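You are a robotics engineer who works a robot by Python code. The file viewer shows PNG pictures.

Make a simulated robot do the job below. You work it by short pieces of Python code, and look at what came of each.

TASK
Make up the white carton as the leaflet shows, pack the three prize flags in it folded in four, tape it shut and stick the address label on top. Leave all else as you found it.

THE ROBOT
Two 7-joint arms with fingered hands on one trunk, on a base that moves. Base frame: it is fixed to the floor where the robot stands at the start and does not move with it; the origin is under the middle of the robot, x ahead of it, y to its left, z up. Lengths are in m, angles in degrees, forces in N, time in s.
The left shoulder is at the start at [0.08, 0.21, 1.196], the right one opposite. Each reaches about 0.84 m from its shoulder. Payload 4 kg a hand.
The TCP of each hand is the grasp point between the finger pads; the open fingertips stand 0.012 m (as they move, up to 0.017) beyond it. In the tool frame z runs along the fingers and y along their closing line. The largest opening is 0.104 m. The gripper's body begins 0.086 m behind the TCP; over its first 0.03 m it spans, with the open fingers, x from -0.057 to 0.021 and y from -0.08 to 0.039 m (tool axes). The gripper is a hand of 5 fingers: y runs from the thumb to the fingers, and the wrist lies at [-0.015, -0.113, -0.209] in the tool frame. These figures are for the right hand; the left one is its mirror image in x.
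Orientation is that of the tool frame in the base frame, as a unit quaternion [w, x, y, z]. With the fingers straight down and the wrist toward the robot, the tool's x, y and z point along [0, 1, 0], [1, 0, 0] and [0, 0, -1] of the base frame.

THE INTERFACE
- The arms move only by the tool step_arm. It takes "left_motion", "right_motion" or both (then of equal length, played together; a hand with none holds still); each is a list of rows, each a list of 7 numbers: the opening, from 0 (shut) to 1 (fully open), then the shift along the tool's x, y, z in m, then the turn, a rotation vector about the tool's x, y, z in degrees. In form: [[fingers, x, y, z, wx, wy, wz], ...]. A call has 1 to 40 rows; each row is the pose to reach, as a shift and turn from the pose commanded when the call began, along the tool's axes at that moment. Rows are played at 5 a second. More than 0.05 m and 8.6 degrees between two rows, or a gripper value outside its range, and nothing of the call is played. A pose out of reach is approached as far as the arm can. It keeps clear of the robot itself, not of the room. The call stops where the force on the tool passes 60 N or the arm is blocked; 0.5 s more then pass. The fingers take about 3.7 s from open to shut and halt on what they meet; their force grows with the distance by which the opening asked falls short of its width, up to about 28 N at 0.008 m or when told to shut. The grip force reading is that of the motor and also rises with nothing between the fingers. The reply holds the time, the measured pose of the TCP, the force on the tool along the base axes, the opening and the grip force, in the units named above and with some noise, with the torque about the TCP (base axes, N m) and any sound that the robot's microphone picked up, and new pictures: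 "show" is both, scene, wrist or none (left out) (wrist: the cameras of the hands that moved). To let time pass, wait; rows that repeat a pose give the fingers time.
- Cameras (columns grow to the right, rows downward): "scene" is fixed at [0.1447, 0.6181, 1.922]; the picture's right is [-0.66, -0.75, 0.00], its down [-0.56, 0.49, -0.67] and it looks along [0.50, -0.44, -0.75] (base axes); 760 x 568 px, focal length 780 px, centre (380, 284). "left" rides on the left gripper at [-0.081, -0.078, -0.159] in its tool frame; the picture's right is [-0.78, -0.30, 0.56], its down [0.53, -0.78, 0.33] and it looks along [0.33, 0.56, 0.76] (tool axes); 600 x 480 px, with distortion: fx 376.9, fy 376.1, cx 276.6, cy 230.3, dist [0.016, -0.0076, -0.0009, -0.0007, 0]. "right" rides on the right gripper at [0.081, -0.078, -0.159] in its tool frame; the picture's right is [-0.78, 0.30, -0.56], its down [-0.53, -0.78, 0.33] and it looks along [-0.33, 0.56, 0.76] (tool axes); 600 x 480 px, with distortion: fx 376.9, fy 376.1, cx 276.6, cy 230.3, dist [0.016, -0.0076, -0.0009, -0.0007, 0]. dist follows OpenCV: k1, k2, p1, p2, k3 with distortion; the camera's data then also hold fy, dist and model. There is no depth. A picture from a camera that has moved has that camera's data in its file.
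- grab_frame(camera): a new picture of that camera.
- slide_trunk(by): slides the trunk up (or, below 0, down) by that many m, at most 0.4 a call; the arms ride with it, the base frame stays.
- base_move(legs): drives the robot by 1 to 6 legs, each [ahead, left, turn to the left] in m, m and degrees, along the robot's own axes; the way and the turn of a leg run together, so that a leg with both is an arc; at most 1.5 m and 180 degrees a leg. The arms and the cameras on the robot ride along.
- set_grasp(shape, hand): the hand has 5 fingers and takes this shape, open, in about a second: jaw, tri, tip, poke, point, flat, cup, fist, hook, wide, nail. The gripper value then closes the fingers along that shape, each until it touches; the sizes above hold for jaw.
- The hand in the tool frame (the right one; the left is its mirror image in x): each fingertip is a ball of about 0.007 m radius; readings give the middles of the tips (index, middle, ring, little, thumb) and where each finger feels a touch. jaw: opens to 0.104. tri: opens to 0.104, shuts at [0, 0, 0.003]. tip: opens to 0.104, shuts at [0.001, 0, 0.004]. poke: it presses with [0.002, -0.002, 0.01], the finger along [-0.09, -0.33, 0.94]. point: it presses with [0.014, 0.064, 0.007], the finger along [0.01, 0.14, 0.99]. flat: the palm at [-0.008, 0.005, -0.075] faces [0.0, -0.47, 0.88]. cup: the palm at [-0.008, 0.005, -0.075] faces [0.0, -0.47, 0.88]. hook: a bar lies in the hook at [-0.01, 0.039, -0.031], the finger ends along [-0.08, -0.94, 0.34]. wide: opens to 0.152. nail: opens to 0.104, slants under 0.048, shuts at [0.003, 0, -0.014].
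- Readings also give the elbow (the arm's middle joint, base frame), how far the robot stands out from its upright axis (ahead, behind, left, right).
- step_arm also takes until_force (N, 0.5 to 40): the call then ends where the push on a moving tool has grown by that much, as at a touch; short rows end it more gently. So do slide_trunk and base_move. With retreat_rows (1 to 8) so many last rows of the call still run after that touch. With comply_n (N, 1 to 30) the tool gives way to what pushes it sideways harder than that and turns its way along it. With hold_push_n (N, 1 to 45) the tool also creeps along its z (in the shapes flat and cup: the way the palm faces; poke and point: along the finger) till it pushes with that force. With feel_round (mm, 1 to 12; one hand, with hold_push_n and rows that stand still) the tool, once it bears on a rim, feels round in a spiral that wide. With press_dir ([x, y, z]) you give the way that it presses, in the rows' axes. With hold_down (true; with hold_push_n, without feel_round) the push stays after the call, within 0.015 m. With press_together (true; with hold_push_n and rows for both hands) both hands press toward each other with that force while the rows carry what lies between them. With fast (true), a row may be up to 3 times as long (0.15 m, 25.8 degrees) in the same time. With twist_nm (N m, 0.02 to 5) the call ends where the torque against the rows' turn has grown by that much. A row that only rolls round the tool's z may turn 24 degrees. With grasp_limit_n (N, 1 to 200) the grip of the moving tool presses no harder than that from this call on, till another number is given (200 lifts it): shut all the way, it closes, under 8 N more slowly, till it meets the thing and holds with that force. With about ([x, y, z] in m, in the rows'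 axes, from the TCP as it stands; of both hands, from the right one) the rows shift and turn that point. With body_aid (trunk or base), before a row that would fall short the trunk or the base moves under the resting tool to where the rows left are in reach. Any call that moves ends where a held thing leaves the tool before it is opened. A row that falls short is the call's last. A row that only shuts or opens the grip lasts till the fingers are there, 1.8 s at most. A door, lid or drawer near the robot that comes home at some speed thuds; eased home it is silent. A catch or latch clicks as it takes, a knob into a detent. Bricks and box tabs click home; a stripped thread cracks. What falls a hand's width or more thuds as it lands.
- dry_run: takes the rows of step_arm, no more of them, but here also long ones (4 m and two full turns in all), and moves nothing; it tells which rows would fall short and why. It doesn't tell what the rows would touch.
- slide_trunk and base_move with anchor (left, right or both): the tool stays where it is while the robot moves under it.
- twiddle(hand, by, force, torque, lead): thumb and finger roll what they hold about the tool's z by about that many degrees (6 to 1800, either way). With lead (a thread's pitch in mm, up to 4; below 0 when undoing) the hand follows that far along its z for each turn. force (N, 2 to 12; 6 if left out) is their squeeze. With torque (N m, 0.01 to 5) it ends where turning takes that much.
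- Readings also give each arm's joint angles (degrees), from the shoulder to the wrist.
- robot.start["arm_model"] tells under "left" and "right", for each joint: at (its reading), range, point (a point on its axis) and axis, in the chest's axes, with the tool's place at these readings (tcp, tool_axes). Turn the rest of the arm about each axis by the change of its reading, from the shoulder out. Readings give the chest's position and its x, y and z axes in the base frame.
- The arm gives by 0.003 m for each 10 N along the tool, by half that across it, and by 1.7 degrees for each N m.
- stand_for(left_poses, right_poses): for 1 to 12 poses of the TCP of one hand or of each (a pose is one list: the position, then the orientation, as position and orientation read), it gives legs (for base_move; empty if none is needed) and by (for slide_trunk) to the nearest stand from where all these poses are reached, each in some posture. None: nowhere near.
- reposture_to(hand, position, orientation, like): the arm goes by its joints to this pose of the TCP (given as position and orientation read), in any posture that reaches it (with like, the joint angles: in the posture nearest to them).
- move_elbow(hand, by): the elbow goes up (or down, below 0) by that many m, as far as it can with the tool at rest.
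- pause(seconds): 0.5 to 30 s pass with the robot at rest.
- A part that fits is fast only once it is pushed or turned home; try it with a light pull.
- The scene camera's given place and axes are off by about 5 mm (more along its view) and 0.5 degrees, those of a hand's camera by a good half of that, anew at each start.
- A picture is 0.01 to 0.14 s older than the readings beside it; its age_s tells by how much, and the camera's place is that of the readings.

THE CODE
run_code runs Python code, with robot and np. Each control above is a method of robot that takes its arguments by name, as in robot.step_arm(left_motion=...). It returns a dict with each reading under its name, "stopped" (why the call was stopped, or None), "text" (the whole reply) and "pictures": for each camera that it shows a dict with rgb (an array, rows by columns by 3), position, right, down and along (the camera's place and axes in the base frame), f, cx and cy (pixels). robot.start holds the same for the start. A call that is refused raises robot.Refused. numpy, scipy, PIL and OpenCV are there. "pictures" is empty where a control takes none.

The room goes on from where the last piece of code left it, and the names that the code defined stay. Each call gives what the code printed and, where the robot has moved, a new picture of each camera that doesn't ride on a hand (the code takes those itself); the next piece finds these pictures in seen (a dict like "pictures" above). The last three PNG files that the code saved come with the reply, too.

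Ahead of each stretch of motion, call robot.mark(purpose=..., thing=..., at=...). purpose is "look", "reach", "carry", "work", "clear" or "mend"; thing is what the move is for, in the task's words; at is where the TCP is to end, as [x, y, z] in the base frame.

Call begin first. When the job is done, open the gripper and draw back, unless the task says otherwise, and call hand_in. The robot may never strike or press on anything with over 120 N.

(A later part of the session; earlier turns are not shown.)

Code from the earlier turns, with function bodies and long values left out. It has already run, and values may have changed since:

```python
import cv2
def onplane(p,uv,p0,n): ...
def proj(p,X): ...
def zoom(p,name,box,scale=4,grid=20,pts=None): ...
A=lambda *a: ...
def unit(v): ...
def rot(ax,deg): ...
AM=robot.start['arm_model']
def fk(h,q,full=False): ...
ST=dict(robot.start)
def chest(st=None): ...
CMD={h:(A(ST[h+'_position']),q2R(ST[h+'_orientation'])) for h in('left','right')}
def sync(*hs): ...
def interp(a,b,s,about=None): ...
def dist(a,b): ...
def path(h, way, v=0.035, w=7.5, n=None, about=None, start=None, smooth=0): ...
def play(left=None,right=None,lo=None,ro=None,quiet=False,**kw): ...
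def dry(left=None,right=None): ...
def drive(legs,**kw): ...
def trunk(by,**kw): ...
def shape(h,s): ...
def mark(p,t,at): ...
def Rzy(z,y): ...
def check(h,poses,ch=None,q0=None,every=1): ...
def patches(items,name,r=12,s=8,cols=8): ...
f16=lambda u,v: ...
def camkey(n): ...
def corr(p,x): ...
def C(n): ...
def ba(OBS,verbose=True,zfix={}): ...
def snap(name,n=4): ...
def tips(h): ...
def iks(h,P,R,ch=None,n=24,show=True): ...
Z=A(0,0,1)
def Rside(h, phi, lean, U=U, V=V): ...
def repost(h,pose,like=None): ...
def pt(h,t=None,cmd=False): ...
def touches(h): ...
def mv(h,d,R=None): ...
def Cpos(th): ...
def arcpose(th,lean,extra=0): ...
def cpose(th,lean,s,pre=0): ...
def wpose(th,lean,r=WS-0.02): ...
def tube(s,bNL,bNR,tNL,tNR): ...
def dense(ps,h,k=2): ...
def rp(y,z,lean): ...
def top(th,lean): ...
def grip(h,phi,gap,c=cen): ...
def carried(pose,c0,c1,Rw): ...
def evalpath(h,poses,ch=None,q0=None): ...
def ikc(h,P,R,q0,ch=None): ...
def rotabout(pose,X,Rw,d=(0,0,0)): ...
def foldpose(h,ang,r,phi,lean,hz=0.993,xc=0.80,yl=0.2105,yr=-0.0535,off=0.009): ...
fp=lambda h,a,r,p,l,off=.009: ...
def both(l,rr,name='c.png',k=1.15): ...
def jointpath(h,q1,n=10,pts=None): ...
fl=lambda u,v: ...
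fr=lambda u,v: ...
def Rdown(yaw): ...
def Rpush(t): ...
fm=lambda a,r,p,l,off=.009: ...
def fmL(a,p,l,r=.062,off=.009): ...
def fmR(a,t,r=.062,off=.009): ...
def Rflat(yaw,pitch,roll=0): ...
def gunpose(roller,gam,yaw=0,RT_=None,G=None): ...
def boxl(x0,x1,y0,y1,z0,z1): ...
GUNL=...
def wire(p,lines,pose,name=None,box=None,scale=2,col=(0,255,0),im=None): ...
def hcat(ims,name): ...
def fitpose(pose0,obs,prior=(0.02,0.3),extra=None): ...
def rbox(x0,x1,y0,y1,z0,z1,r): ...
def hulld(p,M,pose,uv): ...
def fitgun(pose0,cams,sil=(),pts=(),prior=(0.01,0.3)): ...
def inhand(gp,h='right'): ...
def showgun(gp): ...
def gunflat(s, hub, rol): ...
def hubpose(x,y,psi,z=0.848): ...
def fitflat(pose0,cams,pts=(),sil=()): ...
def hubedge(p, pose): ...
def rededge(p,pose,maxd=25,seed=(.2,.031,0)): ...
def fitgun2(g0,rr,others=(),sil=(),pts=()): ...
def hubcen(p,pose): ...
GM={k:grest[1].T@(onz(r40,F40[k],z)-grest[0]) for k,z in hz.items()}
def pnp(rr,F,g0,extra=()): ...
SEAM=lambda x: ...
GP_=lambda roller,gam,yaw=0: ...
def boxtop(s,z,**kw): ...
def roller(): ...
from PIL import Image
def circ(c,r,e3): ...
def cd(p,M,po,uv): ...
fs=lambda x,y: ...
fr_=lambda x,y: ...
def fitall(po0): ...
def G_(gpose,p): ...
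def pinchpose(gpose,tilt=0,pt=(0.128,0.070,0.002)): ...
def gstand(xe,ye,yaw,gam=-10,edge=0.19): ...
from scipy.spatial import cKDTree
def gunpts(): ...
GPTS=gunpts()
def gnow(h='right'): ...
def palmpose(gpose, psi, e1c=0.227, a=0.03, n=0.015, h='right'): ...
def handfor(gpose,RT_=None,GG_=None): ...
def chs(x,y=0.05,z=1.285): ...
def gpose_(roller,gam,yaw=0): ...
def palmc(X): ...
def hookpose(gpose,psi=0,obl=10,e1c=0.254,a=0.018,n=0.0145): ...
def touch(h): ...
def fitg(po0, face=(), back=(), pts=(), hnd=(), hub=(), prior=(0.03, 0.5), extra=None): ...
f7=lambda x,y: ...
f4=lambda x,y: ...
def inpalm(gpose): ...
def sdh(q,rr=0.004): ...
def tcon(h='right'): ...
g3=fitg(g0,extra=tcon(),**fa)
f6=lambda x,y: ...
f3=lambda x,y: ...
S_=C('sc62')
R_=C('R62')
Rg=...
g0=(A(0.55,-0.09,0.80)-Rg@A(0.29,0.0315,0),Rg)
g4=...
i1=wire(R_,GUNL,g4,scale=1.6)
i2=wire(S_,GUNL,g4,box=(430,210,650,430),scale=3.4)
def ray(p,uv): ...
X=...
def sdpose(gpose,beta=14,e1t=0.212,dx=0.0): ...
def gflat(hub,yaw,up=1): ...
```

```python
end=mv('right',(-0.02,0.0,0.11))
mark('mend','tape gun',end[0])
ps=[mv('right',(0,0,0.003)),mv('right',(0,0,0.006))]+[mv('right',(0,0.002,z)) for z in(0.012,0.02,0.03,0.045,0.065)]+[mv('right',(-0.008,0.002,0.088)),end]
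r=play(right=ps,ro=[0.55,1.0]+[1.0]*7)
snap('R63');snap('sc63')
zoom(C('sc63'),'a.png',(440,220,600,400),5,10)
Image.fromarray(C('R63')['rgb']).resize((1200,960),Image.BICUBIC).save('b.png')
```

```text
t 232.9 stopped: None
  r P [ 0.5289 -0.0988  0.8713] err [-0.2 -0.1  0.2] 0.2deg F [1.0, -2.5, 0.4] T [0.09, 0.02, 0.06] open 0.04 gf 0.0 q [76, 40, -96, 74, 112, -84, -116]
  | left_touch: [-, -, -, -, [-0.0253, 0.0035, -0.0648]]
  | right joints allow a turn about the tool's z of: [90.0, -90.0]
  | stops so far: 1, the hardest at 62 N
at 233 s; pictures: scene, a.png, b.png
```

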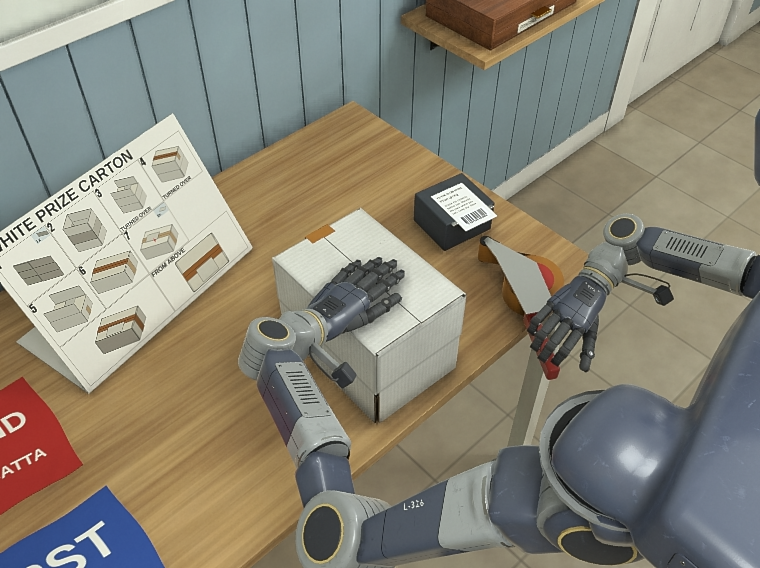

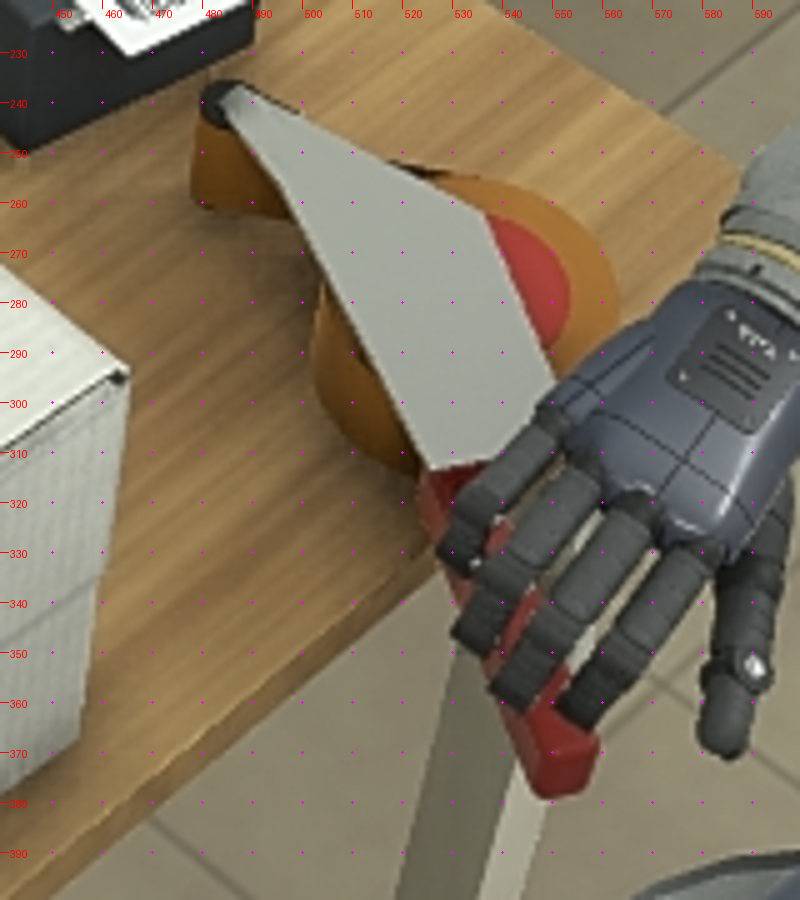

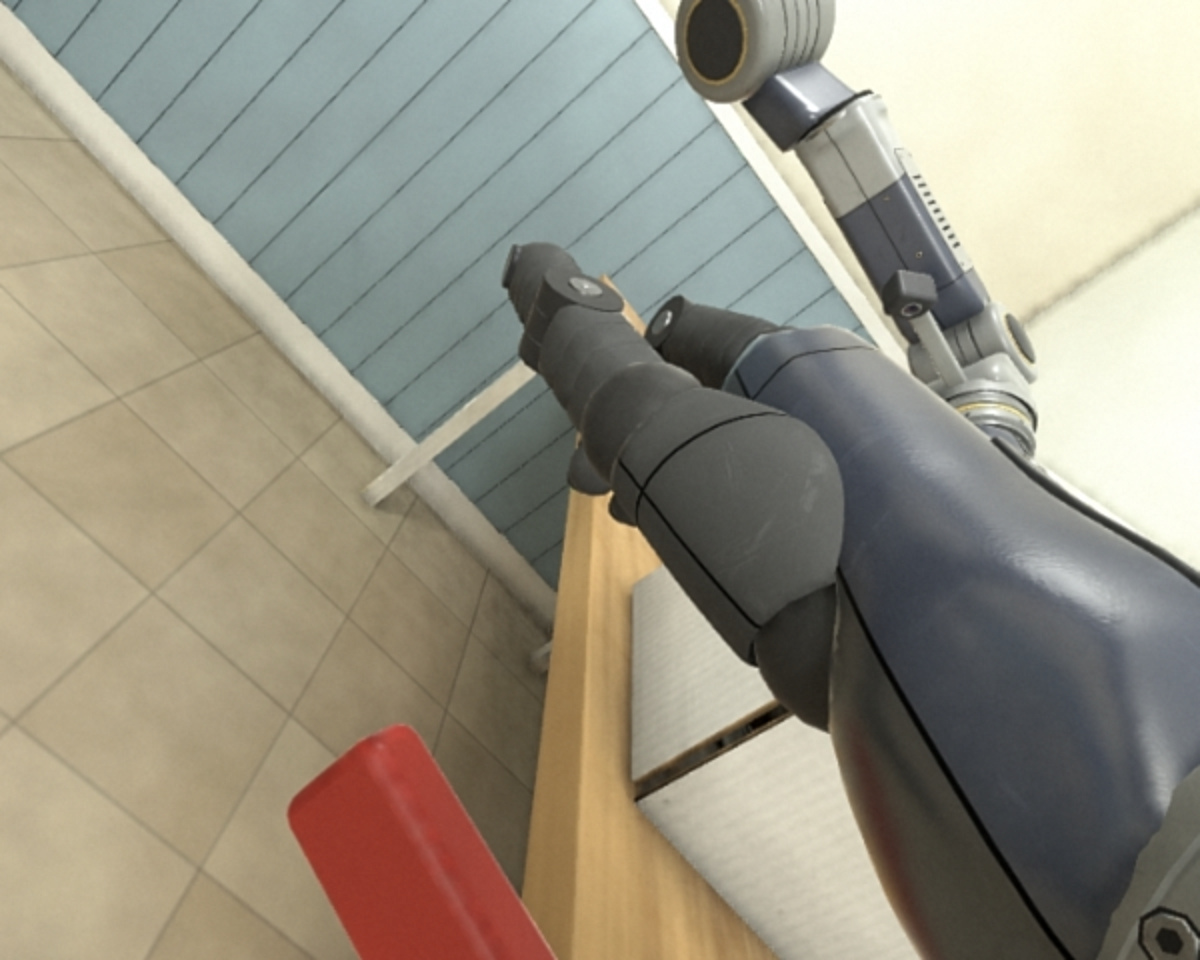

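```python
f5=lambda x,y:(440+x/5-.5,220+y/5-.5);f2=lambda x,y:(x/2-.5,y/2-.5)
S_=C('sc63');R_=C('R63')
GM['c']=A(0.0744,0.0748,0.029)
g5=fitg(gflat((0.675,-0.23),-30),face=[(S_,[f5(*q) for q in[(490,178),(560,203),(605,255),(620,310)]])],
  back=[(S_,[f5(*q) for q in[(313,360),(335,425),(385,463)]])],
  pts=[(S_,f5(431,469),GM['b']+A(0,0,.003)),(S_,f5(485,213),GM['c']),(S_,f5(229,104),A(0,0,0.028))],
  hnd=[(R_,[f2(*q) for q in[(356,950),(290,820),(330,770),(400,725),(470,830),(545,945)]]),(S_,[f5(*q) for q in[(432,545),(525,770),(550,798),(585,785),(600,750)]])])
print(g5);X=g5[0]+GPTS@g5[1].T;print('lowest on table',X[X[:,0]>0.632][:,2].min(),'hub',G_(g5,(.104,.06,0)),'com',G_(g5,(.13,.045,0)),'butt',G_(g5,(.293,.0315,0)),G_(g5,(.21,.0315,0)))
i1=wire(R_,GUNL,g5,scale=1.6);i2=wire(S_,GUNL,g5,box=(430,210,650,430),scale=3.4)
hcat([i1,i2],'a.png')
```

```text
res [-0.   0.3 -0.4  0.1 -0.3  0.2 -0.2 -0.4 -0.7 -0.3 -0.1  0.3  0.   0.2 -0.1 -0.2  0.3 -0.5  0.4  0.1 -0.1 -0.1 -0.8 -0.1]
(array([ 0.7979, -0.2277,  0.8315]), array([[-0.8773, -0.4785, -0.0359],
       [ 0.4744, -0.8762,  0.085 ],
       [-0.0721,  0.0575,  0.9957]]))
lowest on table 0.7985283633713092 hub [ 0.678  -0.2309  0.8274] com [ 0.6623 -0.2055  0.8247] butt [ 0.5258 -0.1163  0.8121] [ 0.5986 -0.1557  0.8181]
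at 233 s; pictures: a.png
```

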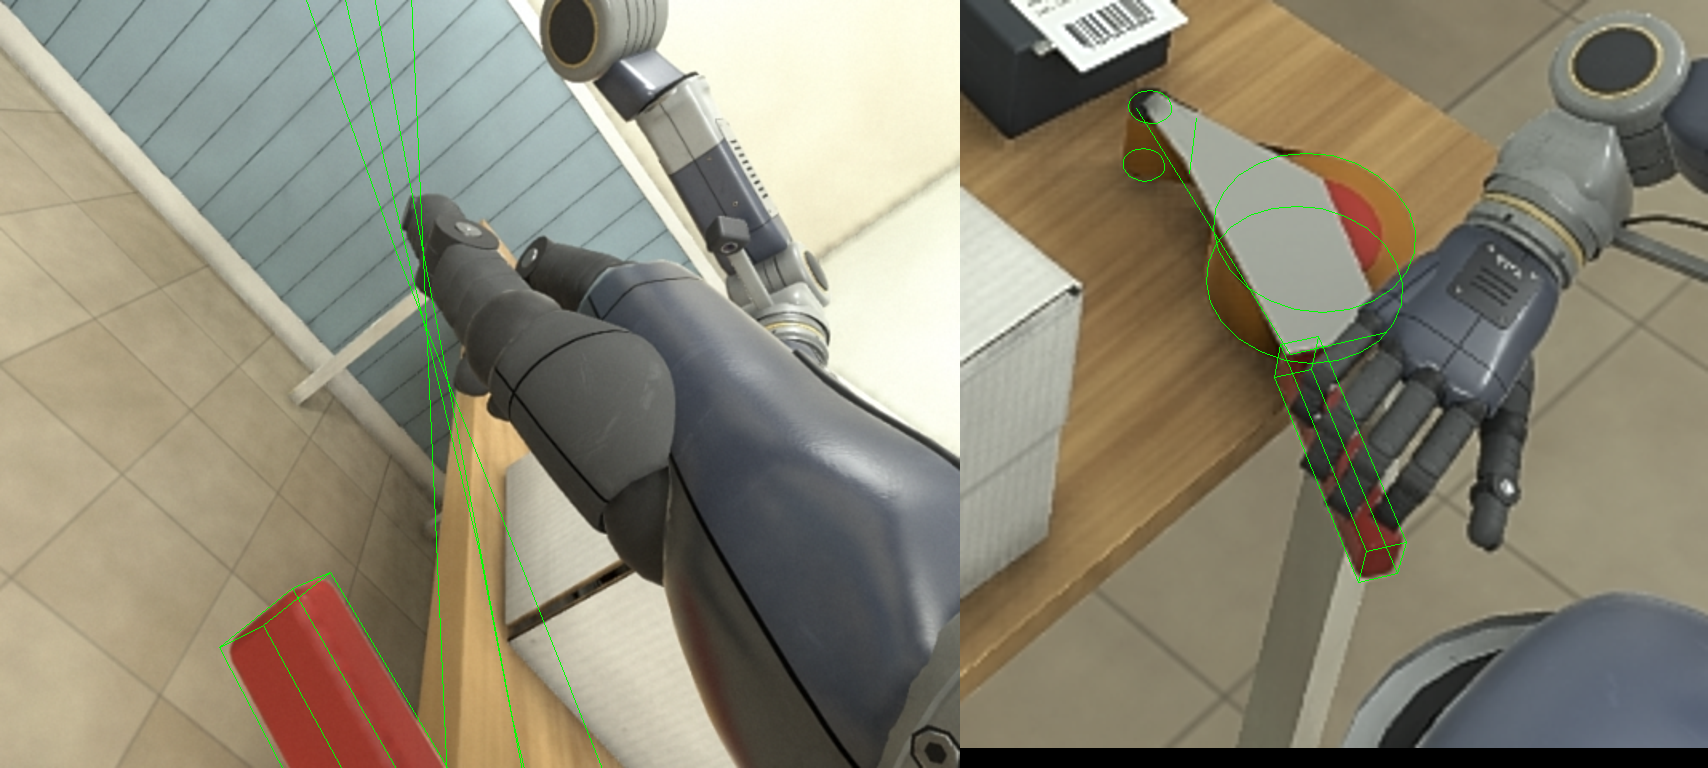

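```python
def chb(x,y,yaw,z=1.285): return A(x+0.004,y,z),rot(Z,yaw)
def sdpose(gpose,beta=9,e1t=0.2125,dx=0.003,skew=0):
    e1,e2,e3=gpose[1].T;s,c=np.sin(np.radians(beta)),np.cos(np.radians(beta))
    R=rot(e2,skew)@Rzy(-c*e1-s*e2,-s*e1+c*e2)
    return G_(gpose,(e1t,0.0315,dx)),R
K1=sdpose(g5);K2=sdpose(gpose_((0.79,-0.17,0.8115),10,-28))
K3=sdpose(gpose_((0.928,0.08,0.945),85));K4=sdpose(gpose_((0.90,0.08,1.007),45));K5=sdpose(gpose_((0.90,0.08,1.007),12));K6=sdpose(gpose_((0.639,0.08,0.945),8));K7=sdpose(gpose_((0.639,0.08,0.945),50))
for K in(K1,K2,K3,K4,K5,K6,K7): print(K[0].round(3),'wrist',(K[0]+K[1]@A(-.015,-.113,-.209)).round(3))
for nm,ch in(('now',chb(0.17,0.05,0)),('end',chb(0.10,0.2,-25))):
    print(nm,'K1');iks('right',*K1,ch=ch,n=14)
print('K3');iks('right',*K3,ch=chb(0.32,0.2,-25,1.33),n=14)
print('K6');iks('right',*K6,ch=chb(0.05,0.2,-25,1.33),n=14)
print(A(AM['right']['point']).round(3),A(AM['right']['axis']).round(2),AM['right']['at'])
```

```text
[ 0.596 -0.154  0.821] wrist [0.438 0.02  0.785]
[ 0.611 -0.072  0.879] wrist [0.397 0.025 0.841]
[0.941 0.083 1.159] wrist [0.843 0.068 1.376]
[0.772 0.083 1.18 ] wrist [0.558 0.068 1.282]
[0.699 0.083 1.082] wrist [0.463 0.068 1.051]
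[0.433 0.083 1.006] wrist [0.2   0.068 0.959]
[0.527 0.083 1.128] wrist [0.322 0.068 1.249]
now K1
r [ -27.   11.  -28.   33.  -75. -104. -135.] elbow [ 0.29 -0.15  0.99] margin 11
r [ -36.   11.  -13.   33.  -81. -103. -135.] elbow [ 0.28 -0.14  0.99] margin 12
r [-41.  11.  -5.  33.  96. 101.  45.] elbow [ 0.28 -0.14  0.99] margin 14
r [ -14.   35. -128.   33.   22. -115. -112.] elbow [ 0.43 -0.13  1.05] margin 0
r [-68.  12.  40.  33.  77.  96.  45.] elbow [ 0.26 -0.11  0.99] margin 19
r [ 98. -26. -77.  33.  28.  84.  54.] elbow [ 0.25 -0.02  1.02] margin 9
r [103. -32. -61.  33.   7.  83.  60.] elbow [0.27 0.01 1.03] margin 4
r [ -64.   40.  147.   33.  147.  -85. -109.] elbow [0.33 0.03 1.07] margin 0
end K1
K3
r [ -18.   82.  -54.   42. -138.   77. -154.] elbow [ 0.6  -0.08  1.28] margin 18
r [-25.  76. -28.  42.  19. -82.  18.] elbow [ 0.59 -0.03  1.24] margin 33
r [-34.  74.  -1.  42.  -4. -83.   9.] elbow [0.58 0.02 1.23] margin 32
r [-41.  75.  19.  42. -21. -82.   2.] elbow [0.58 0.06 1.23] margin 33
r [-54.  87.  69.  42. 114.  69. 169.] elbow [0.56 0.14 1.31] margin 3
K6
r [  17.   45. -141.   85.  -74.  -99.  127.] elbow [ 0.19 -0.18  1.13] margin 6
r [  71.   21. -147.   85.   64.   63.  -50.] elbow [ 0.01 -0.15  1.06] margin 0
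r [ -46.  -16.   -5.   85. -147.  -49.  146.] elbow [-0.06 -0.06  1.05] margin 17
r [ -8. -19. -28.  85.   9.  44. -19.] elbow [-0.08  0.    1.05] margin 47
r [  6. -23. -35.  85.  -3.  44. -10.] elbow [-0.08  0.03  1.06] margin 43
r [  72.  -54.  -33.   85.   97.  -78. -150.] elbow [0.06 0.23 1.17] margin 12
[[ 0.077 -0.208  0.071]
 [ 0.077 -0.208  0.001]
 [ 0.113 -0.268 -0.057]
 [ 0.178 -0.407 -0.202]
 [ 0.234 -0.38  -0.126]
 [ 0.377 -0.349  0.016]
 [ 0.42  -0.349 -0.04 ]] [[ 0.   -0.   -1.  ]
 [-0.86 -0.51 -0.  ]
 [ 0.39 -0.66 -0.64]
 [-0.38 -0.75  0.54]
 [ 0.7   0.15  0.69]
 [ 0.12 -0.99  0.09]
 [ 0.6  -0.   -0.8 ]] [59.52, 50.2, -45.14, 105.39, 41.91, -97.32, 8.56]
at 233 s; pictures: none, as the robot has not moved
```

```python
import itertools
K0=(K1[0]+0.10*g5[1][:,0],K1[1])
res=[]
for bx,by,yw,cz in itertools.product((0.06,0.12,0.17),(0.05,0.15,0.22),(0,-20),(1.2,1.25)):
    ch=chb(bx,by,yw,cz)
    q=ikc('right',*K0,A(20,0,-20,70,50,70,45),ch)[0]
    mm,ee,els,qs=evalpath('right',[K0,K0,K1,interp(K1,K2,.5),K2],ch,q)
    ml,el,_,ql=evalpath('left',[CMD['left']]*3,ch)
    res.append((min(mm,ml) if max(ee,el)<0.002 else -1,bx,by,yw,cz,round(mm),round(ml),qs[2].round(0),els[1].round(2),qs[-1].round(0)))
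for x in sorted(res,key=lambda x:-x[0])[:14]: print(x[1:])
```

```text
(0.17, 0.22, -20, 1.2, 46, 57, array([ 12.,   1., -38.,  63.,  73.,  68.,  30.]), array([0.09, 0.05, 0.92]), array([ 13., -12., -31.,  83.,  32.,  44., -39.]))
(0.17, 0.22, 0, 1.25, 40, 52, array([ 23.,  -9., -19.,  59.,  59.,  67.,  45.]), array([0.13, 0.05, 0.98]), array([ 22., -21., -14.,  79.,  20.,  53., -24.]))
(0.12, 0.22, -20, 1.2, 40, 61, array([  3.,  13., -38.,  53.,  83.,  72.,  30.]), array([0.08, 0.  , 0.9 ]), array([ 10.,  -0., -35.,  75.,  46.,  47., -47.]))
(0.12, 0.22, 0, 1.2, 46, 39, array([ 24.,  -4., -23.,  67.,  67.,  63.,  33.]), array([0.09, 0.05, 0.92]), array([ 24., -16., -19.,  86.,  29.,  44., -34.]))
(0.17, 0.22, -20, 1.25, 38, 57, array([  7.,   7., -41.,  47.,  77.,  75.,  40.]), array([0.11, 0.02, 0.96]), array([ 12.,  -8., -31.,  70.,  31.,  53., -34.]))
(0.17, 0.22, 0, 1.2, 38, 57, array([ 23., -14., -17.,  74.,  60.,  61.,  37.]), array([0.1 , 0.06, 0.95]), array([ 23., -25., -14.,  92.,  22.,  45., -27.]))
(0.06, 0.22, -20, 1.2, 34, 45, array([-11.,  25., -29.,  36.,  87.,  73.,  34.]), array([ 0.09, -0.02,  0.9 ]), array([  0.,  13., -33.,  63.,  57.,  51., -50.]))
(0.17, 0.15, 0, 1.2, 33, 56, array([ 27., -13., -35.,  72.,  66.,  73.,  31.]), array([ 0.11, -0.01,  0.94]), array([ 26., -26., -30.,  90.,  29.,  53., -41.]))
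(0.12, 0.22, -20, 1.25, 33, 60, array([ -7.,  18., -35.,  35.,  85.,  77.,  42.]), array([ 0.12, -0.01,  0.95]), array([  5.,   3., -34.,  62.,  44.,  55., -40.]))
(0.12, 0.22, 0, 1.25, 40, 32, array([ 22.,   1., -25.,  52.,  67.,  69.,  42.]), array([0.12, 0.04, 0.96]), array([ 23., -13., -19.,  74.,  27.,  52., -29.]))
(0.12, 0.15, 0, 1.2, 32, 44, array([ 24.,  -2., -41.,  65.,  76.,  78.,  28.]), array([ 0.1 , -0.03,  0.92]), array([ 24., -15., -34.,  84.,  40.,  53., -49.]))
(0.17, 0.15, -20, 1.2, 30, 48, array([  9.,   6., -57.,  60.,  88.,  85.,  26.]), array([ 0.1 , -0.03,  0.91]), array([ 12., -10., -46.,  80.,  46.,  55., -54.]))
(0.17, 0.15, 0, 1.25, 29, 55, array([ 29.,  -7., -41.,  57.,  69.,  79.,  39.]), array([ 0.14, -0.02,  0.97]), array([ 26., -22., -30.,  77.,  29.,  61., -36.]))
(0.12, 0.15, 0, 1.25, 24, 37, array([ 20.,   4., -44.,  50.,  83.,  84.,  37.]), array([ 0.14, -0.05,  0.96]), array([ 22., -11., -34.,  72.,  40.,  61., -43.]))
at 233 s; pictures: none, as the robot has not moved
```

```python
def leg(x,y,yaw):
    x0,y0,h0=ST['robot x, y, heading'];d=yaw-h0;v=rot(Z,-(h0+d/2))@A(x-x0,y-y0,0)
    k=1 if abs(d)<1e-3 else np.radians(d/2)/np.sin(np.radians(d/2))
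    return [float(v[0]*k),float(v[1]*k),float(d)]
L=leg(0.16,0.22,-20);print(L)
mark('mend','tape gun',K1[0])
r=drive([L],anchor='left');sync('right')
snap('sc64');snap('R64')
```

```text
[-0.03981848424606175, 0.16652996323208935, -19.7]
t 236.8 stopped: None
  l P [0.7447 0.1194 0.9346] err [0. 0. 0.] 0.0deg F [-0.7, -2.9, 1.5] T [0.13, -0.19, 0.1] open 0.096 gf 0.1 q [47, 45, -73, 69, 99, -46, -67]
  r P [ 0.4466 -0.041   0.8714] err [0. 0. 0.] 0.0deg F [-1.8, -2.2, 0.7] T [-0.11, -0.07, -0.12] open 0.04 gf 0.0 q [76, 40, -96, 74, 112, -84, -116]
  | left_touch: [-, -, -, -, [-0.0246, 0.0043, -0.0652]]
  | stops so far: 1, the hardest at 62 N
[0.1604, 0.2205, -20.0] [0.1617, 0.22, 1.2845]
at 237 s; pictures: scene
```

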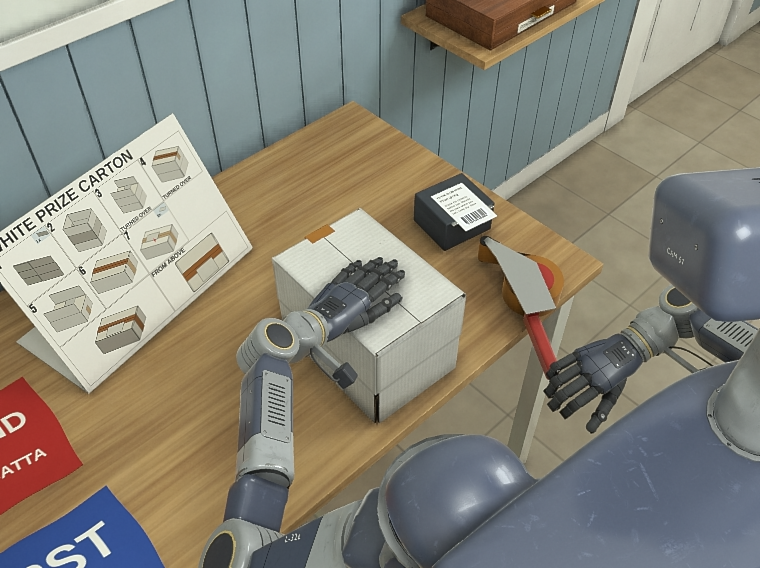

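```python
K0=(K1[0]+0.105*g5[1][:,0],K1[1])
K0u=(K0[0]+A(0,0,0.065),K0[1])
qt=ikc('right',*K0u,A(25,0,-38,75,65,65,28))[0];print(qt.round(0))
JP=A([[0.006,0.059,0.003],[-0.028,0.06,0],[-0.05,0.06,-0.02],[0,-0.06,0.002],[0,0,0],[-0.055,0,-0.08],[0.081,-0.078,-0.159],[-0.015,-0.113,-0.209]])
jp=jointpath('right',qt,12,JP);T_=cKDTree(g5[0]+GPTS@g5[1].T)
for X in jp: print('tcp',X[4].round(3),'xmax %.3f'%X[:,0].max(),'zmin %.3f'%X[:,2].min(),'gun %.3f'%T_.query(X)[0].min(),'cam',X[6].round(2))
```

```text
[ 18. -13. -41.  65.  60.  72.  38.]
tcp [ 0.446 -0.039  0.873] xmax 0.491 zmin 0.840 gun 0.081 cam [ 0.33 -0.18  0.95]
tcp [ 0.504 -0.029  0.861] xmax 0.562 zmin 0.829 gun 0.050 cam [ 0.37 -0.13  0.95]
tcp [ 0.558 -0.021  0.854] xmax 0.623 zmin 0.822 gun 0.044 cam [ 0.4  -0.09  0.95]
tcp [ 0.604 -0.017  0.851] xmax 0.670 zmin 0.818 gun 0.070 cam [ 0.44 -0.05  0.96]
tcp [ 0.641 -0.017  0.849] xmax 0.701 zmin 0.817 gun 0.078 cam [ 0.48 -0.02  0.96]
tcp [ 0.668 -0.022  0.848] xmax 0.722 zmin 0.817 gun 0.065 cam [ 0.51 -0.    0.97]
tcp [ 0.683 -0.032  0.847] xmax 0.732 zmin 0.819 gun 0.055 cam [0.53 0.01 0.97]
tcp [ 0.685 -0.046  0.846] xmax 0.726 zmin 0.821 gun 0.044 cam [0.54 0.01 0.97]
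tcp [ 0.673 -0.062  0.845] xmax 0.703 zmin 0.824 gun 0.029 cam [0.54 0.01 0.97]
tcp [ 0.648 -0.078  0.846] xmax 0.665 zmin 0.825 gun 0.011 cam [0.52 0.01 0.96]
tcp [ 0.61  -0.092  0.851] xmax 0.614 zmin 0.820 gun 0.010 cam [0.48 0.01 0.96]
tcp [ 0.561 -0.101  0.861] xmax 0.575 zmin 0.817 gun 0.024 cam [0.43 0.02 0.95]
tcp [ 0.504 -0.104  0.878] xmax 0.526 zmin 0.819 gun 0.056 cam [0.38 0.03 0.94]
at 237 s; pictures: none, as the robot has not moved
```

```python
from scipy.optimize import minimize
def jp2(h,q0,q1,n=6,pts=JP):
    c,Rc=chest();out=[]
    for s_ in np.linspace(0,1,n+1):
        p,r_,pp_=fk(h,q0+(q1-q0)*s_,True);out.append(np.vstack([(c+Rc@p)+pts@(Rc@r_).T,c+Rc@pp_[3]]))
    return np.array(out)
qn=A(ST['right_joint angles']);c_,Rc_=chest()
def cost(qm,show=False):
    X=np.concatenate([jp2('right',qn,qm),jp2('right',qm,qt)])
    H=X[:,:-1].reshape(-1,3);El=(X[:,-1]-c_)@Rc_
    pen=np.maximum(0,H[:,0]-0.575).sum()+np.maximum(0,0.045-T_.query(H)[0]).sum()+np.maximum(0,El[:,1]+0.19).sum()*0.3+np.maximum(0,0.78-H[:,2]).sum()
    if show:
        for x,e in zip(X,El): print('tcp',x[4].round(3),'xmax %.3f'%x[:-1,0].max(),'gun %.3f'%T_.query(x[:-1])[0].min(),'elbow(chest)',e.round(2))
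    return 300*pen+np.sum(((qm-(qn+qt)/2)/30)**2)
s_=minimize(cost,A(40,-15,-50,90,85,0,-40),method='Powell',options=dict(maxfev=1500,xtol=0.5));qm=s_.x;print(qm.round(0),s_.fun);cost(qm,True)
```

```text
[ -6. -16. -91.  76.  86.  -3. -39.] 4.705075675277348
tcp [ 0.446 -0.039  0.873] xmax 0.491 gun 0.081 elbow(chest) [ 0.1  -0.4  -0.23]
tcp [0.484 0.08  0.855] xmax 0.538 gun 0.146 elbow(chest) [ 0.13 -0.36 -0.26]
tcp [0.48  0.207 0.847] xmax 0.543 gun 0.165 elbow(chest) [ 0.14 -0.31 -0.28]
tcp [0.434 0.328 0.849] xmax 0.506 gun 0.257 elbow(chest) [ 0.12 -0.26 -0.29]
tcp [0.352 0.427 0.859] xmax 0.429 gun 0.366 elbow(chest) [ 0.09 -0.23 -0.3 ]
tcp [0.242 0.494 0.873] xmax 0.322 gun 0.473 elbow(chest) [ 0.04 -0.22 -0.3 ]
tcp [0.119 0.521 0.89 ] xmax 0.196 gun 0.570 elbow(chest) [ 0.   -0.24 -0.29]
tcp [0.119 0.521 0.89 ] xmax 0.196 gun 0.570 elbow(chest) [ 0.   -0.24 -0.29]
tcp [0.27  0.486 0.851] xmax 0.340 gun 0.518 elbow(chest) [-0.   -0.23 -0.29]
tcp [0.402 0.404 0.825] xmax 0.460 gun 0.442 elbow(chest) [-0.   -0.22 -0.29]
tcp [0.498 0.284 0.815] xmax 0.546 gun 0.322 elbow(chest) [-0.01 -0.22 -0.29]
tcp [0.547 0.146 0.822] xmax 0.575 gun 0.183 elbow(chest) [-0.01 -0.21 -0.29]
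tcp [0.547 0.01  0.844] xmax 0.552 gun 0.055 elbow(chest) [-0.01 -0.2  -0.29]
tcp [ 0.504 -0.104  0.878] xmax 0.526 gun 0.056 elbow(chest) [-0.01 -0.19 -0.29]
at 237 s; pictures: none, as the robot has not moved
```

```python
def cost2(qm,show=False):
    X=np.concatenate([jp2('right',qn,qm,5),jp2('right',qm,qt,5)[1:]])
    H=X[:,:-1].reshape(-1,3);El=(X[:,-1]-c_)@Rc_
    near=(H[:,2]<1.05)&(H[:,2]>0.68)
    pen=(np.maximum(0,H[:,0]-0.59)*near).sum()+np.maximum(0,0.045-T_.query(H)[0]).sum()+np.maximum(0,El[:,1]+0.17).sum()*0.5
    rg=A(AM['right']['range']);pen+=np.maximum(0,10-np.minimum(qm-rg[:,0],rg[:,1]-qm)).sum()*0.01
    Ln=np.linalg.norm(np.diff(X[:,4],axis=0),axis=1).sum()
    if show:
        for x,e in zip(X,El): print('tcp',x[4].round(3),'xmax %.3f'%x[:-1,0].max(),'gun %.3f'%T_.query(x[:-1])[0].min(),'elbow(chest)',e.round(2))
    return 30*pen+Ln+0.01*np.sum(((qm-(qn+qt)/2)/30)**2)
best=None
for q0_ in[A(-10,-35,-10,90,85,0,-40),A(60,-10,-65,45,85,0,-40),A(100,25,-110,70,85,0,-40)]:
    s_=minimize(cost2,q0_,method='Nelder-Mead',options=dict(maxfev=1200,initial_simplex=np.vstack([q0_,q0_+12*np.eye(7)])));print(s_.x.round(0),round(s_.fun,3))
    if best is None or s_.fun<best.fun: best=s_
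qm=best.x;cost2(qm,True)
```

```text
[  1. -56. -36. 101. 117. -15. -51.] 1.291
[  90.    1. -107.   26.  126.  -35.   -8.] 0.808
[ 89.   6. -96.  36.  96.  25. -31.] 1.633
tcp [ 0.446 -0.039  0.873] xmax 0.491 gun 0.081 elbow(chest) [ 0.1  -0.4  -0.23]
tcp [ 0.46  -0.024  0.825] xmax 0.533 gun 0.053 elbow(chest) [ 0.09 -0.37 -0.25]
tcp [ 0.471 -0.002  0.775] xmax 0.544 gun 0.045 elbow(chest) [ 0.08 -0.34 -0.27]
tcp [0.478 0.024 0.724] xmax 0.537 gun 0.125 elbow(chest) [ 0.07 -0.3  -0.29]
tcp [0.477 0.056 0.669] xmax 0.525 gun 0.126 elbow(chest) [ 0.06 -0.26 -0.29]
tcp [0.464 0.096 0.613] xmax 0.489 gun 0.157 elbow(chest) [ 0.06 -0.22 -0.3 ]
tcp [0.496 0.083 0.595] xmax 0.514 gun 0.133 elbow(chest) [ 0.06 -0.21 -0.3 ]
tcp [0.524 0.042 0.608] xmax 0.536 gun 0.124 elbow(chest) [ 0.05 -0.19 -0.3 ]
tcp [ 0.542 -0.015  0.662] xmax 0.546 gun 0.130 elbow(chest) [ 0.03 -0.19 -0.3 ]
tcp [ 0.538 -0.071  0.756] xmax 0.550 gun 0.045 elbow(chest) [ 0.01 -0.19 -0.29]
tcp [ 0.504 -0.104  0.878] xmax 0.526 gun 0.056 elbow(chest) [-0.01 -0.19 -0.29]
at 237 s; pictures: none, as the robot has not moved
```

```python
r=trunk(-0.065,anchor='left');sync('right')
K0=(K1[0]+0.135*g5[1][:,0],K1[1])
qn=A(ST['right_joint angles']);c_,Rc_=chest()
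qt=ikc('right',*K0,A(18,-13,-41,65,60,72,38))[0];print(qt.round(0))
JP=A([[0.006,0.04,-0.01],[-0.028,0.04,-0.01],[-0.05,0.03,-0.02],[0.05,0.05,-0.04],[0,0,0],[-0.055,0,-0.08],[0.081,-0.078,-0.159],[-0.015,-0.113,-0.209],[-0.01,0.068,-0.03],[-0.05,0.05,-0.045]])
def cost2(qm,show=False):
    X=np.concatenate([jp2('right',qn,qm,6,JP),jp2('right',qm,qt,6,JP)[1:]])
    H=X[:,:-1].reshape(-1,3);El=(X[:,-1]-c_)@Rc_
    near=(H[:,2]<1.05)&(H[:,2]>0.62)
    pen=(np.maximum(0,H[:,0]-0.58)*near).sum()+np.maximum(0,0.05-T_.query(H)[0]).sum()+np.maximum(0,El[:,1]+0.18).sum()*0.5
    rg=A(AM['right']['range']);pen+=np.maximum(0,12-np.minimum(qm-rg[:,0],rg[:,1]-qm)).sum()*0.01
    Ln=np.linalg.norm(np.diff(X[:,4],axis=0),axis=1).sum()
    if show:
        for x,e in zip(X,El): print('tcp',x[4].round(3),'xmax %.3f'%x[:-1,0].max(),'gun %.3f'%T_.query(x[:-1])[0].min(),'elbow(chest)',e.round(2))
    return 30*pen+Ln+0.01*np.sum(((qm-(qn+qt)/2)/30)**2)
s_=minimize(cost2,qm,method='Nelder-Mead',options=dict(maxfev=2000,initial_simplex=np.vstack([qm,qm+10*np.eye(7)])));qm=s_.x;print(qm.round(0),s_.fun);cost2(qm,True)
```

```text
t 238.3 stopped: None
  l P [0.745  0.1194 0.9354] err [0. 0. 0.] 0.0deg F [-1.0, -2.6, -0.5] T [-0.01, -0.17, 0.06] open 0.096 gf 0.1 q [49, 52, -73, 77, 97, -47, -55]
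  r P [ 0.4464 -0.0412  0.8067] err [0. 0. 0.] 0.0deg F [-1.8, -1.1, 2.3] T [-0.32, -0.13, -0.01] open 0.04 gf 0.1 q [76, 40, -96, 74, 112, -84, -116]
  | left_touch: [-, -, -, -, [-0.0259, 0.0032, -0.0652]]
  | stops so far: 1, the hardest at 62 N
[0.1617, 0.219, 1.2199]
[ 16. -18. -38.  67.  57.  74.  40.]
[  95.    9. -118.   34.  152.  -68.  -20.] 0.7865545964110954
tcp [ 0.445 -0.04   0.808] xmax 0.490 gun 0.077 elbow(chest) [ 0.1  -0.4  -0.23]
tcp [ 0.441 -0.015  0.792] xmax 0.502 gun 0.050 elbow(chest) [ 0.09 -0.38 -0.24]
tcp [0.442 0.008 0.78 ] xmax 0.512 gun 0.057 elbow(chest) [ 0.08 -0.36 -0.26]
tcp [0.45  0.027 0.77 ] xmax 0.516 gun 0.091 elbow(chest) [ 0.07 -0.34 -0.27]
tcp [0.463 0.041 0.759] xmax 0.527 gun 0.104 elbow(chest) [ 0.06 -0.31 -0.28]
tcp [0.477 0.05  0.742] xmax 0.530 gun 0.099 elbow(chest) [ 0.06 -0.29 -0.29]
tcp [0.492 0.056 0.719] xmax 0.530 gun 0.132 elbow(chest) [ 0.06 -0.26 -0.29]
tcp [0.536 0.102 0.667] xmax 0.572 gun 0.114 elbow(chest) [ 0.06 -0.24 -0.3 ]
tcp [0.562 0.11  0.625] xmax 0.589 gun 0.116 elbow(chest) [ 0.06 -0.22 -0.3 ]
tcp [0.572 0.077 0.608] xmax 0.584 gun 0.126 elbow(chest) [ 0.05 -0.2  -0.3 ]
tcp [0.564 0.015 0.632] xmax 0.564 gun 0.141 elbow(chest) [ 0.03 -0.18 -0.29]
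tcp [ 0.533 -0.05   0.702] xmax 0.533 gun 0.053 elbow(chest) [-0.   -0.18 -0.29]
tcp [ 0.478 -0.09   0.811] xmax 0.478 gun 0.055 elbow(chest) [-0.03 -0.19 -0.28]
at 238 s; pictures: scene
```

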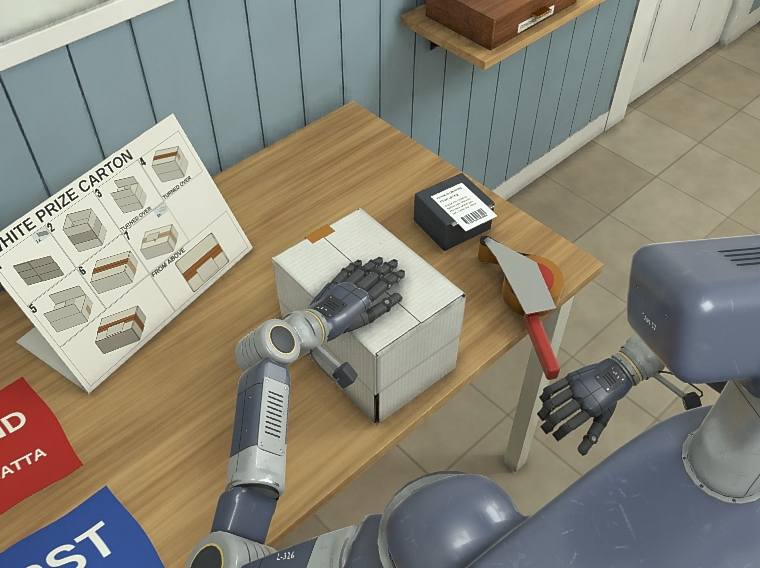

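```python
def cost3(qm):
    a=jp2('right',qn,qm,6,JP)[:,4];b=jp2('right',qm,qt,6,JP)[:,4]
    sink=max(0,min(a[0,2],a[-1,2])-a[:,2].min()-0.025)+max(0,min(b[0,2],b[-1,2])-b[:,2].min()-0.025)
    return cost2(qm)+20*sink
q0_=qm+(qt-qm)*0.42
s_=minimize(cost3,q0_,method='Nelder-Mead',options=dict(maxfev=1800,initial_simplex=np.vstack([q0_,q0_+10*np.eye(7)])));qm=s_.x;print(qm.round(0),s_.fun);cost2(qm,True)
```

```text
[ 77.   1. -92.  34.  86.   0.  32.] 1.5977652920560976
tcp [ 0.445 -0.04   0.808] xmax 0.490 gun 0.077 elbow(chest) [ 0.1  -0.4  -0.23]
tcp [ 0.477 -0.04   0.754] xmax 0.541 gun 0.022 elbow(chest) [ 0.1  -0.38 -0.25]
tcp [ 0.5   -0.038  0.701] xmax 0.565 gun 0.062 elbow(chest) [ 0.09 -0.35 -0.27]
tcp [ 0.515 -0.035  0.648] xmax 0.578 gun 0.094 elbow(chest) [ 0.08 -0.32 -0.28]
tcp [ 0.52  -0.031  0.594] xmax 0.575 gun 0.076 elbow(chest) [ 0.08 -0.29 -0.29]
tcp [ 0.51  -0.027  0.545] xmax 0.547 gun 0.102 elbow(chest) [ 0.07 -0.25 -0.3 ]
tcp [ 0.485 -0.019  0.505] xmax 0.490 gun 0.154 elbow(chest) [ 0.06 -0.22 -0.3 ]
tcp [ 0.524 -0.025  0.542] xmax 0.524 gun 0.126 elbow(chest) [ 0.05 -0.2  -0.3 ]
tcp [ 0.546 -0.034  0.587] xmax 0.546 gun 0.121 elbow(chest) [ 0.04 -0.19 -0.3 ]
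tcp [ 0.551 -0.046  0.638] xmax 0.551 gun 0.115 elbow(chest) [ 0.03 -0.18 -0.3 ]
tcp [ 0.54  -0.06   0.692] xmax 0.540 gun 0.059 elbow(chest) [ 0.01 -0.18 -0.29]
tcp [ 0.514 -0.076  0.75 ] xmax 0.514 gun 0.050 elbow(chest) [-0.01 -0.18 -0.29]
tcp [ 0.478 -0.09   0.811] xmax 0.478 gun 0.055 elbow(chest) [-0.03 -0.19 -0.28]
at 238 s; pictures: none, as the robot has not moved
```

```python
qa=A(95,9,-118,34,152,-68,-20);qb=qa+(qt-qa)*0.5
def fkw(h,q):
    c,Rc=chest();p,r_=fk(h,q);return c+Rc@p,Rc@r_
mark('mend','tape gun',K0[0])
for q in(qa,qb):
    r=repost('right',fkw('right',q),q)
    print('  dq',(A(ST['right_joint angles'])-q).round(0))
    assert not r['stopped']
X=jp2('right',A(ST['right_joint angles']),qt,12,JP)[:,:-1].reshape(-1,3);cl=T_.query(X)[0].min();print('clear',cl,X[:,0].max())
if cl>0.035:
    r=repost('right',K0,qt)
    shape('right','jaw')
snap('R65');snap('sc65')
i1=wire(C('R65'),GUNL,g5,scale=1.6);i2=wire(C('sc65'),GUNL,g5,box=(430,230,650,450),scale=3.4)
hcat([i1,i2],'a.png')
```

```text
Traceback (most recent call last):
  File "code129", line 7, in <module>
    r=repost('right',fkw('right',q),q)
  File "code11", line 5, in repost
    r=upd(robot.reposture_to(**kw));CMD[h]=pose;brief(r,[h])
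          ~~~~~~~~~~~~~~~~~~^^^^^^
Refused: it found no way there; nothing moved
at 238 s; pictures: scene
```

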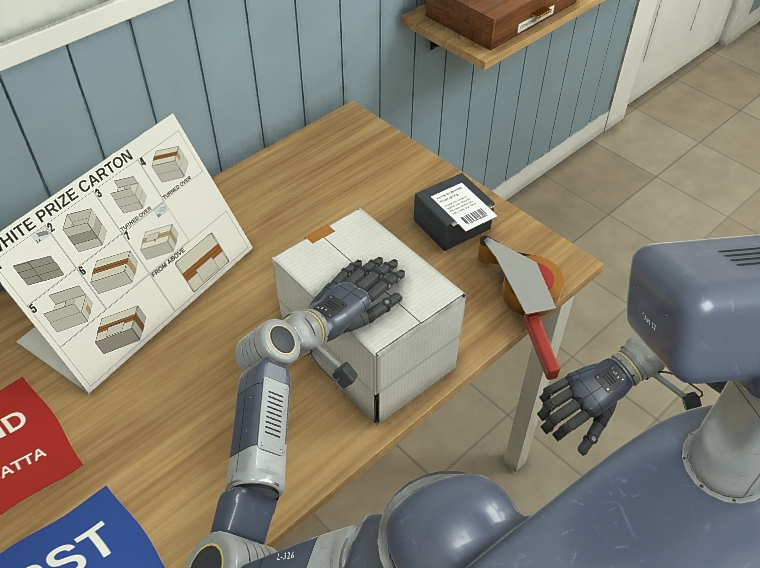

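```python
for nm,P_ in(('qa',fkw('right',qa)),('qb',fkw('right',qb)),('K0',K0)):
    ps=path('right',[P_]);print(nm,len(ps),dist(CMD['right'],P_));print(dry(right=ps)['text'][:700]);print()
ps=path('right',[K0]);check('right',ps,every=2)
print(A(AM['right']['range']).T)
```

```text
qa 22 (np.float64(0.13747556846942274), np.float64(161.71247866779188))
every row is in reach
right fingertips at the last pose, as now bent (base frame): [[0.512, 0.032, 0.696], [0.512, 0.048, 0.684], [0.497, 0.057, 0.673], [0.476, 0.061, 0.66], [0.527, -0.016, 0.701]]
every row is in reach
right fingertips at the last pose, as now bent (base frame): [[0.512, 0.032, 0.696], [0.512, 0.048, 0.684], [0.497, 0.057, 0.673], [0.476, 0.061, 0.66], [0.527, -0.016, 0.701]]

qb 24 (np.float64(0.26251420683139887), np.float64(174.3005547456899))
every row is in reach
right fingertips at the last pose, as now bent (base frame): [[0.574, 0.039, 0.596], [0.569, 0.048, 0.579], [0.551, 0.057, 0.573], [0.527, 0.064, 0.572], [0.583, -0.004, 0.621]]
every row is in reach
right fingertips at the last pose, as now bent (base frame): [[0.574, 0.039, 0.596], [0.569, 0.048, 0.579], [0.551, 0.057, 0.573], [0.527, 0.064, 0.572], [0.583, -0.004, 0.621]]

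K0 22 (np.float64(0.05841110731913842), np.float64(163.17146169581017))
every row is in reach
right fingertips at the last pose, as now bent (base frame): [[0.452, -0.115, 0.82], [0.457, -0.123, 0.803], [0.454, -0.117, 0.783], [0.445, -0.104, 0.763], [0.421, -0.118, 0.86]]
every row is in reach
right fingertips at the last pose, as now bent (base frame): [[0.452, -0.115, 0.82], [0.457, -0.123, 0.803], [0.454, -0.117, 0.783], [0.445, -0.104, 0.763], [0.421, -0.118, 0.86]]

r 0 [  79.   38.  -95.   70.  116.  -86. -118.] err 0.000 0.0 margin 28 elbow [ 0.12 -0.18  0.98]
r 2 [  84.   32.  -94.   64.  122.  -89. -120.] err 0.000 0.0 margin 23 elbow [ 0.11 -0.15  0.97]
r 4 [  89.   26.  -93.   58.  127.  -92. -120.] err 0.000 0.0 margin 18 elbow [ 0.1  -0.12  0.95]
r 6 [  96.   20.  -93.   53.  132.  -94. -119.] err 0.000 0.0 margin 11 elbow [ 0.1  -0.09  0.94]
r 8 [ 107.   15. -100.   49.  138.  -94. -117.] err 0.000 0.0 margin 0 elbow [ 0.1  -0.06  0.93]
r 10 [ 107.   18. -117.   44.  164.  -91. -123.] err 0.003 1.0 margin 0 elbow [ 0.09 -0.07  0.94]
r 11 [ 107.   14. -112.   39.  164.  -94. -121.] err 0.008 2.7 margin 0 elbow [ 0.1  -0.05  0.93]
r 12 [ 107.    9. -107.   35.  164.  -96. -119.] err 0.012 4.2 margin 0 elbow [ 0.12 -0.04  0.93]
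r 13 [ 107.    5. -101.   31.  164.  -98. -117.] err 0.016 5.5 margin 0 elbow [ 0.13 -0.02  0.92]
r 14 [ 107.    1.  -96.   28.  164.  -99. -115.] err 0.020 6.7 margin 0 elbow [0.14 0.   0.92]
r 16 [ 81. -25. -26.  53. 130. -87. -96.] err 0.000 0.0 margin 26 elbow [0.18 0.14 0.96]
r 18 [ 85. -34. -25.  58. 134. -80. -93.] err 0.000 0.0 margin 22 elbow [0.2  0.18 0.98]
r 20 [ 90. -43. -25.  64. 137. -72. -92.] err 0.000 0.0 margin 17 elbow [0.23 0.21 1.01]
r 21 [ 92. -48. -25.  67. 138. -67. -91.] err 0.000 0.0 margin 15 elbow [0.24 0.22 1.03]
[[-107.  -66. -147.    2. -164. -115. -172.]
 [ 107.  124.  147.  147.  164.  115.  172.]]
at 238 s; pictures: scene
```

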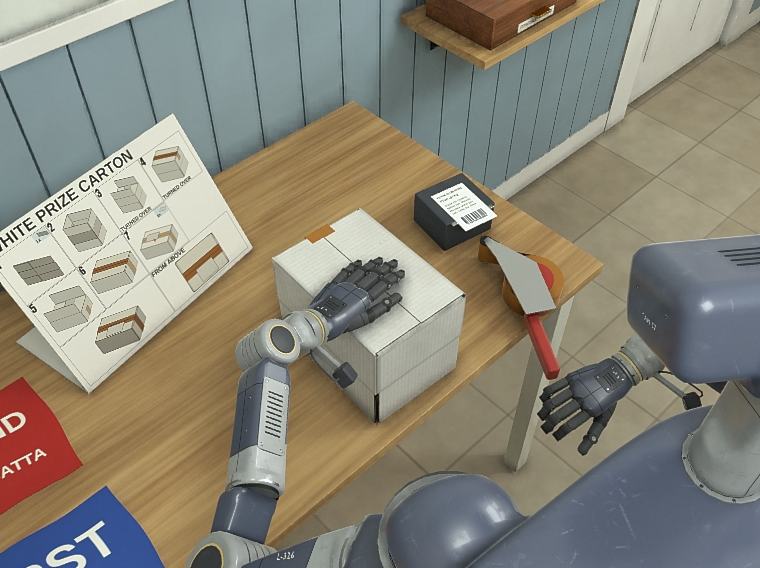

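```python
best=[]
for q1,q2,q4,az,s57 in itertools.product((70,90),(8,18),(45,58),(-10,-25,-40),(30,70)):
    q=A(q1,q2,az-q1,q4,95,-6,s57-95);P_=fkw('right',q)
    m_=interp(CMD['right'],P_,0.4);m_=(m_[0]+A(-0.035,0.02,0),m_[1])
    ps=path('right',[m_,P_],smooth=1.5)
    X=np.concatenate([P+JP@R.T for P,R in ps]);X2=jp2('right',q,qt,10,JP);H=X2[:,:-1].reshape(-1,3)
    best.append((len(ps),q,P_[0].round(2),round(T_.query(X)[0].min(),3),X[:,0].max().round(3),round(T_.query(H)[0].min(),3),H[H[:,2]>0.64][:,0].max().round(3),(X2[0,4,2]-X2[:,4,2].min()).round(3)))
for b in best:
    if b[3]>0.04 and b[5]>0.04 and b[6]<0.6 and b[4]<0.6: print(b)
```

```text
at 238 s; pictures: none, as the robot has not moved
```

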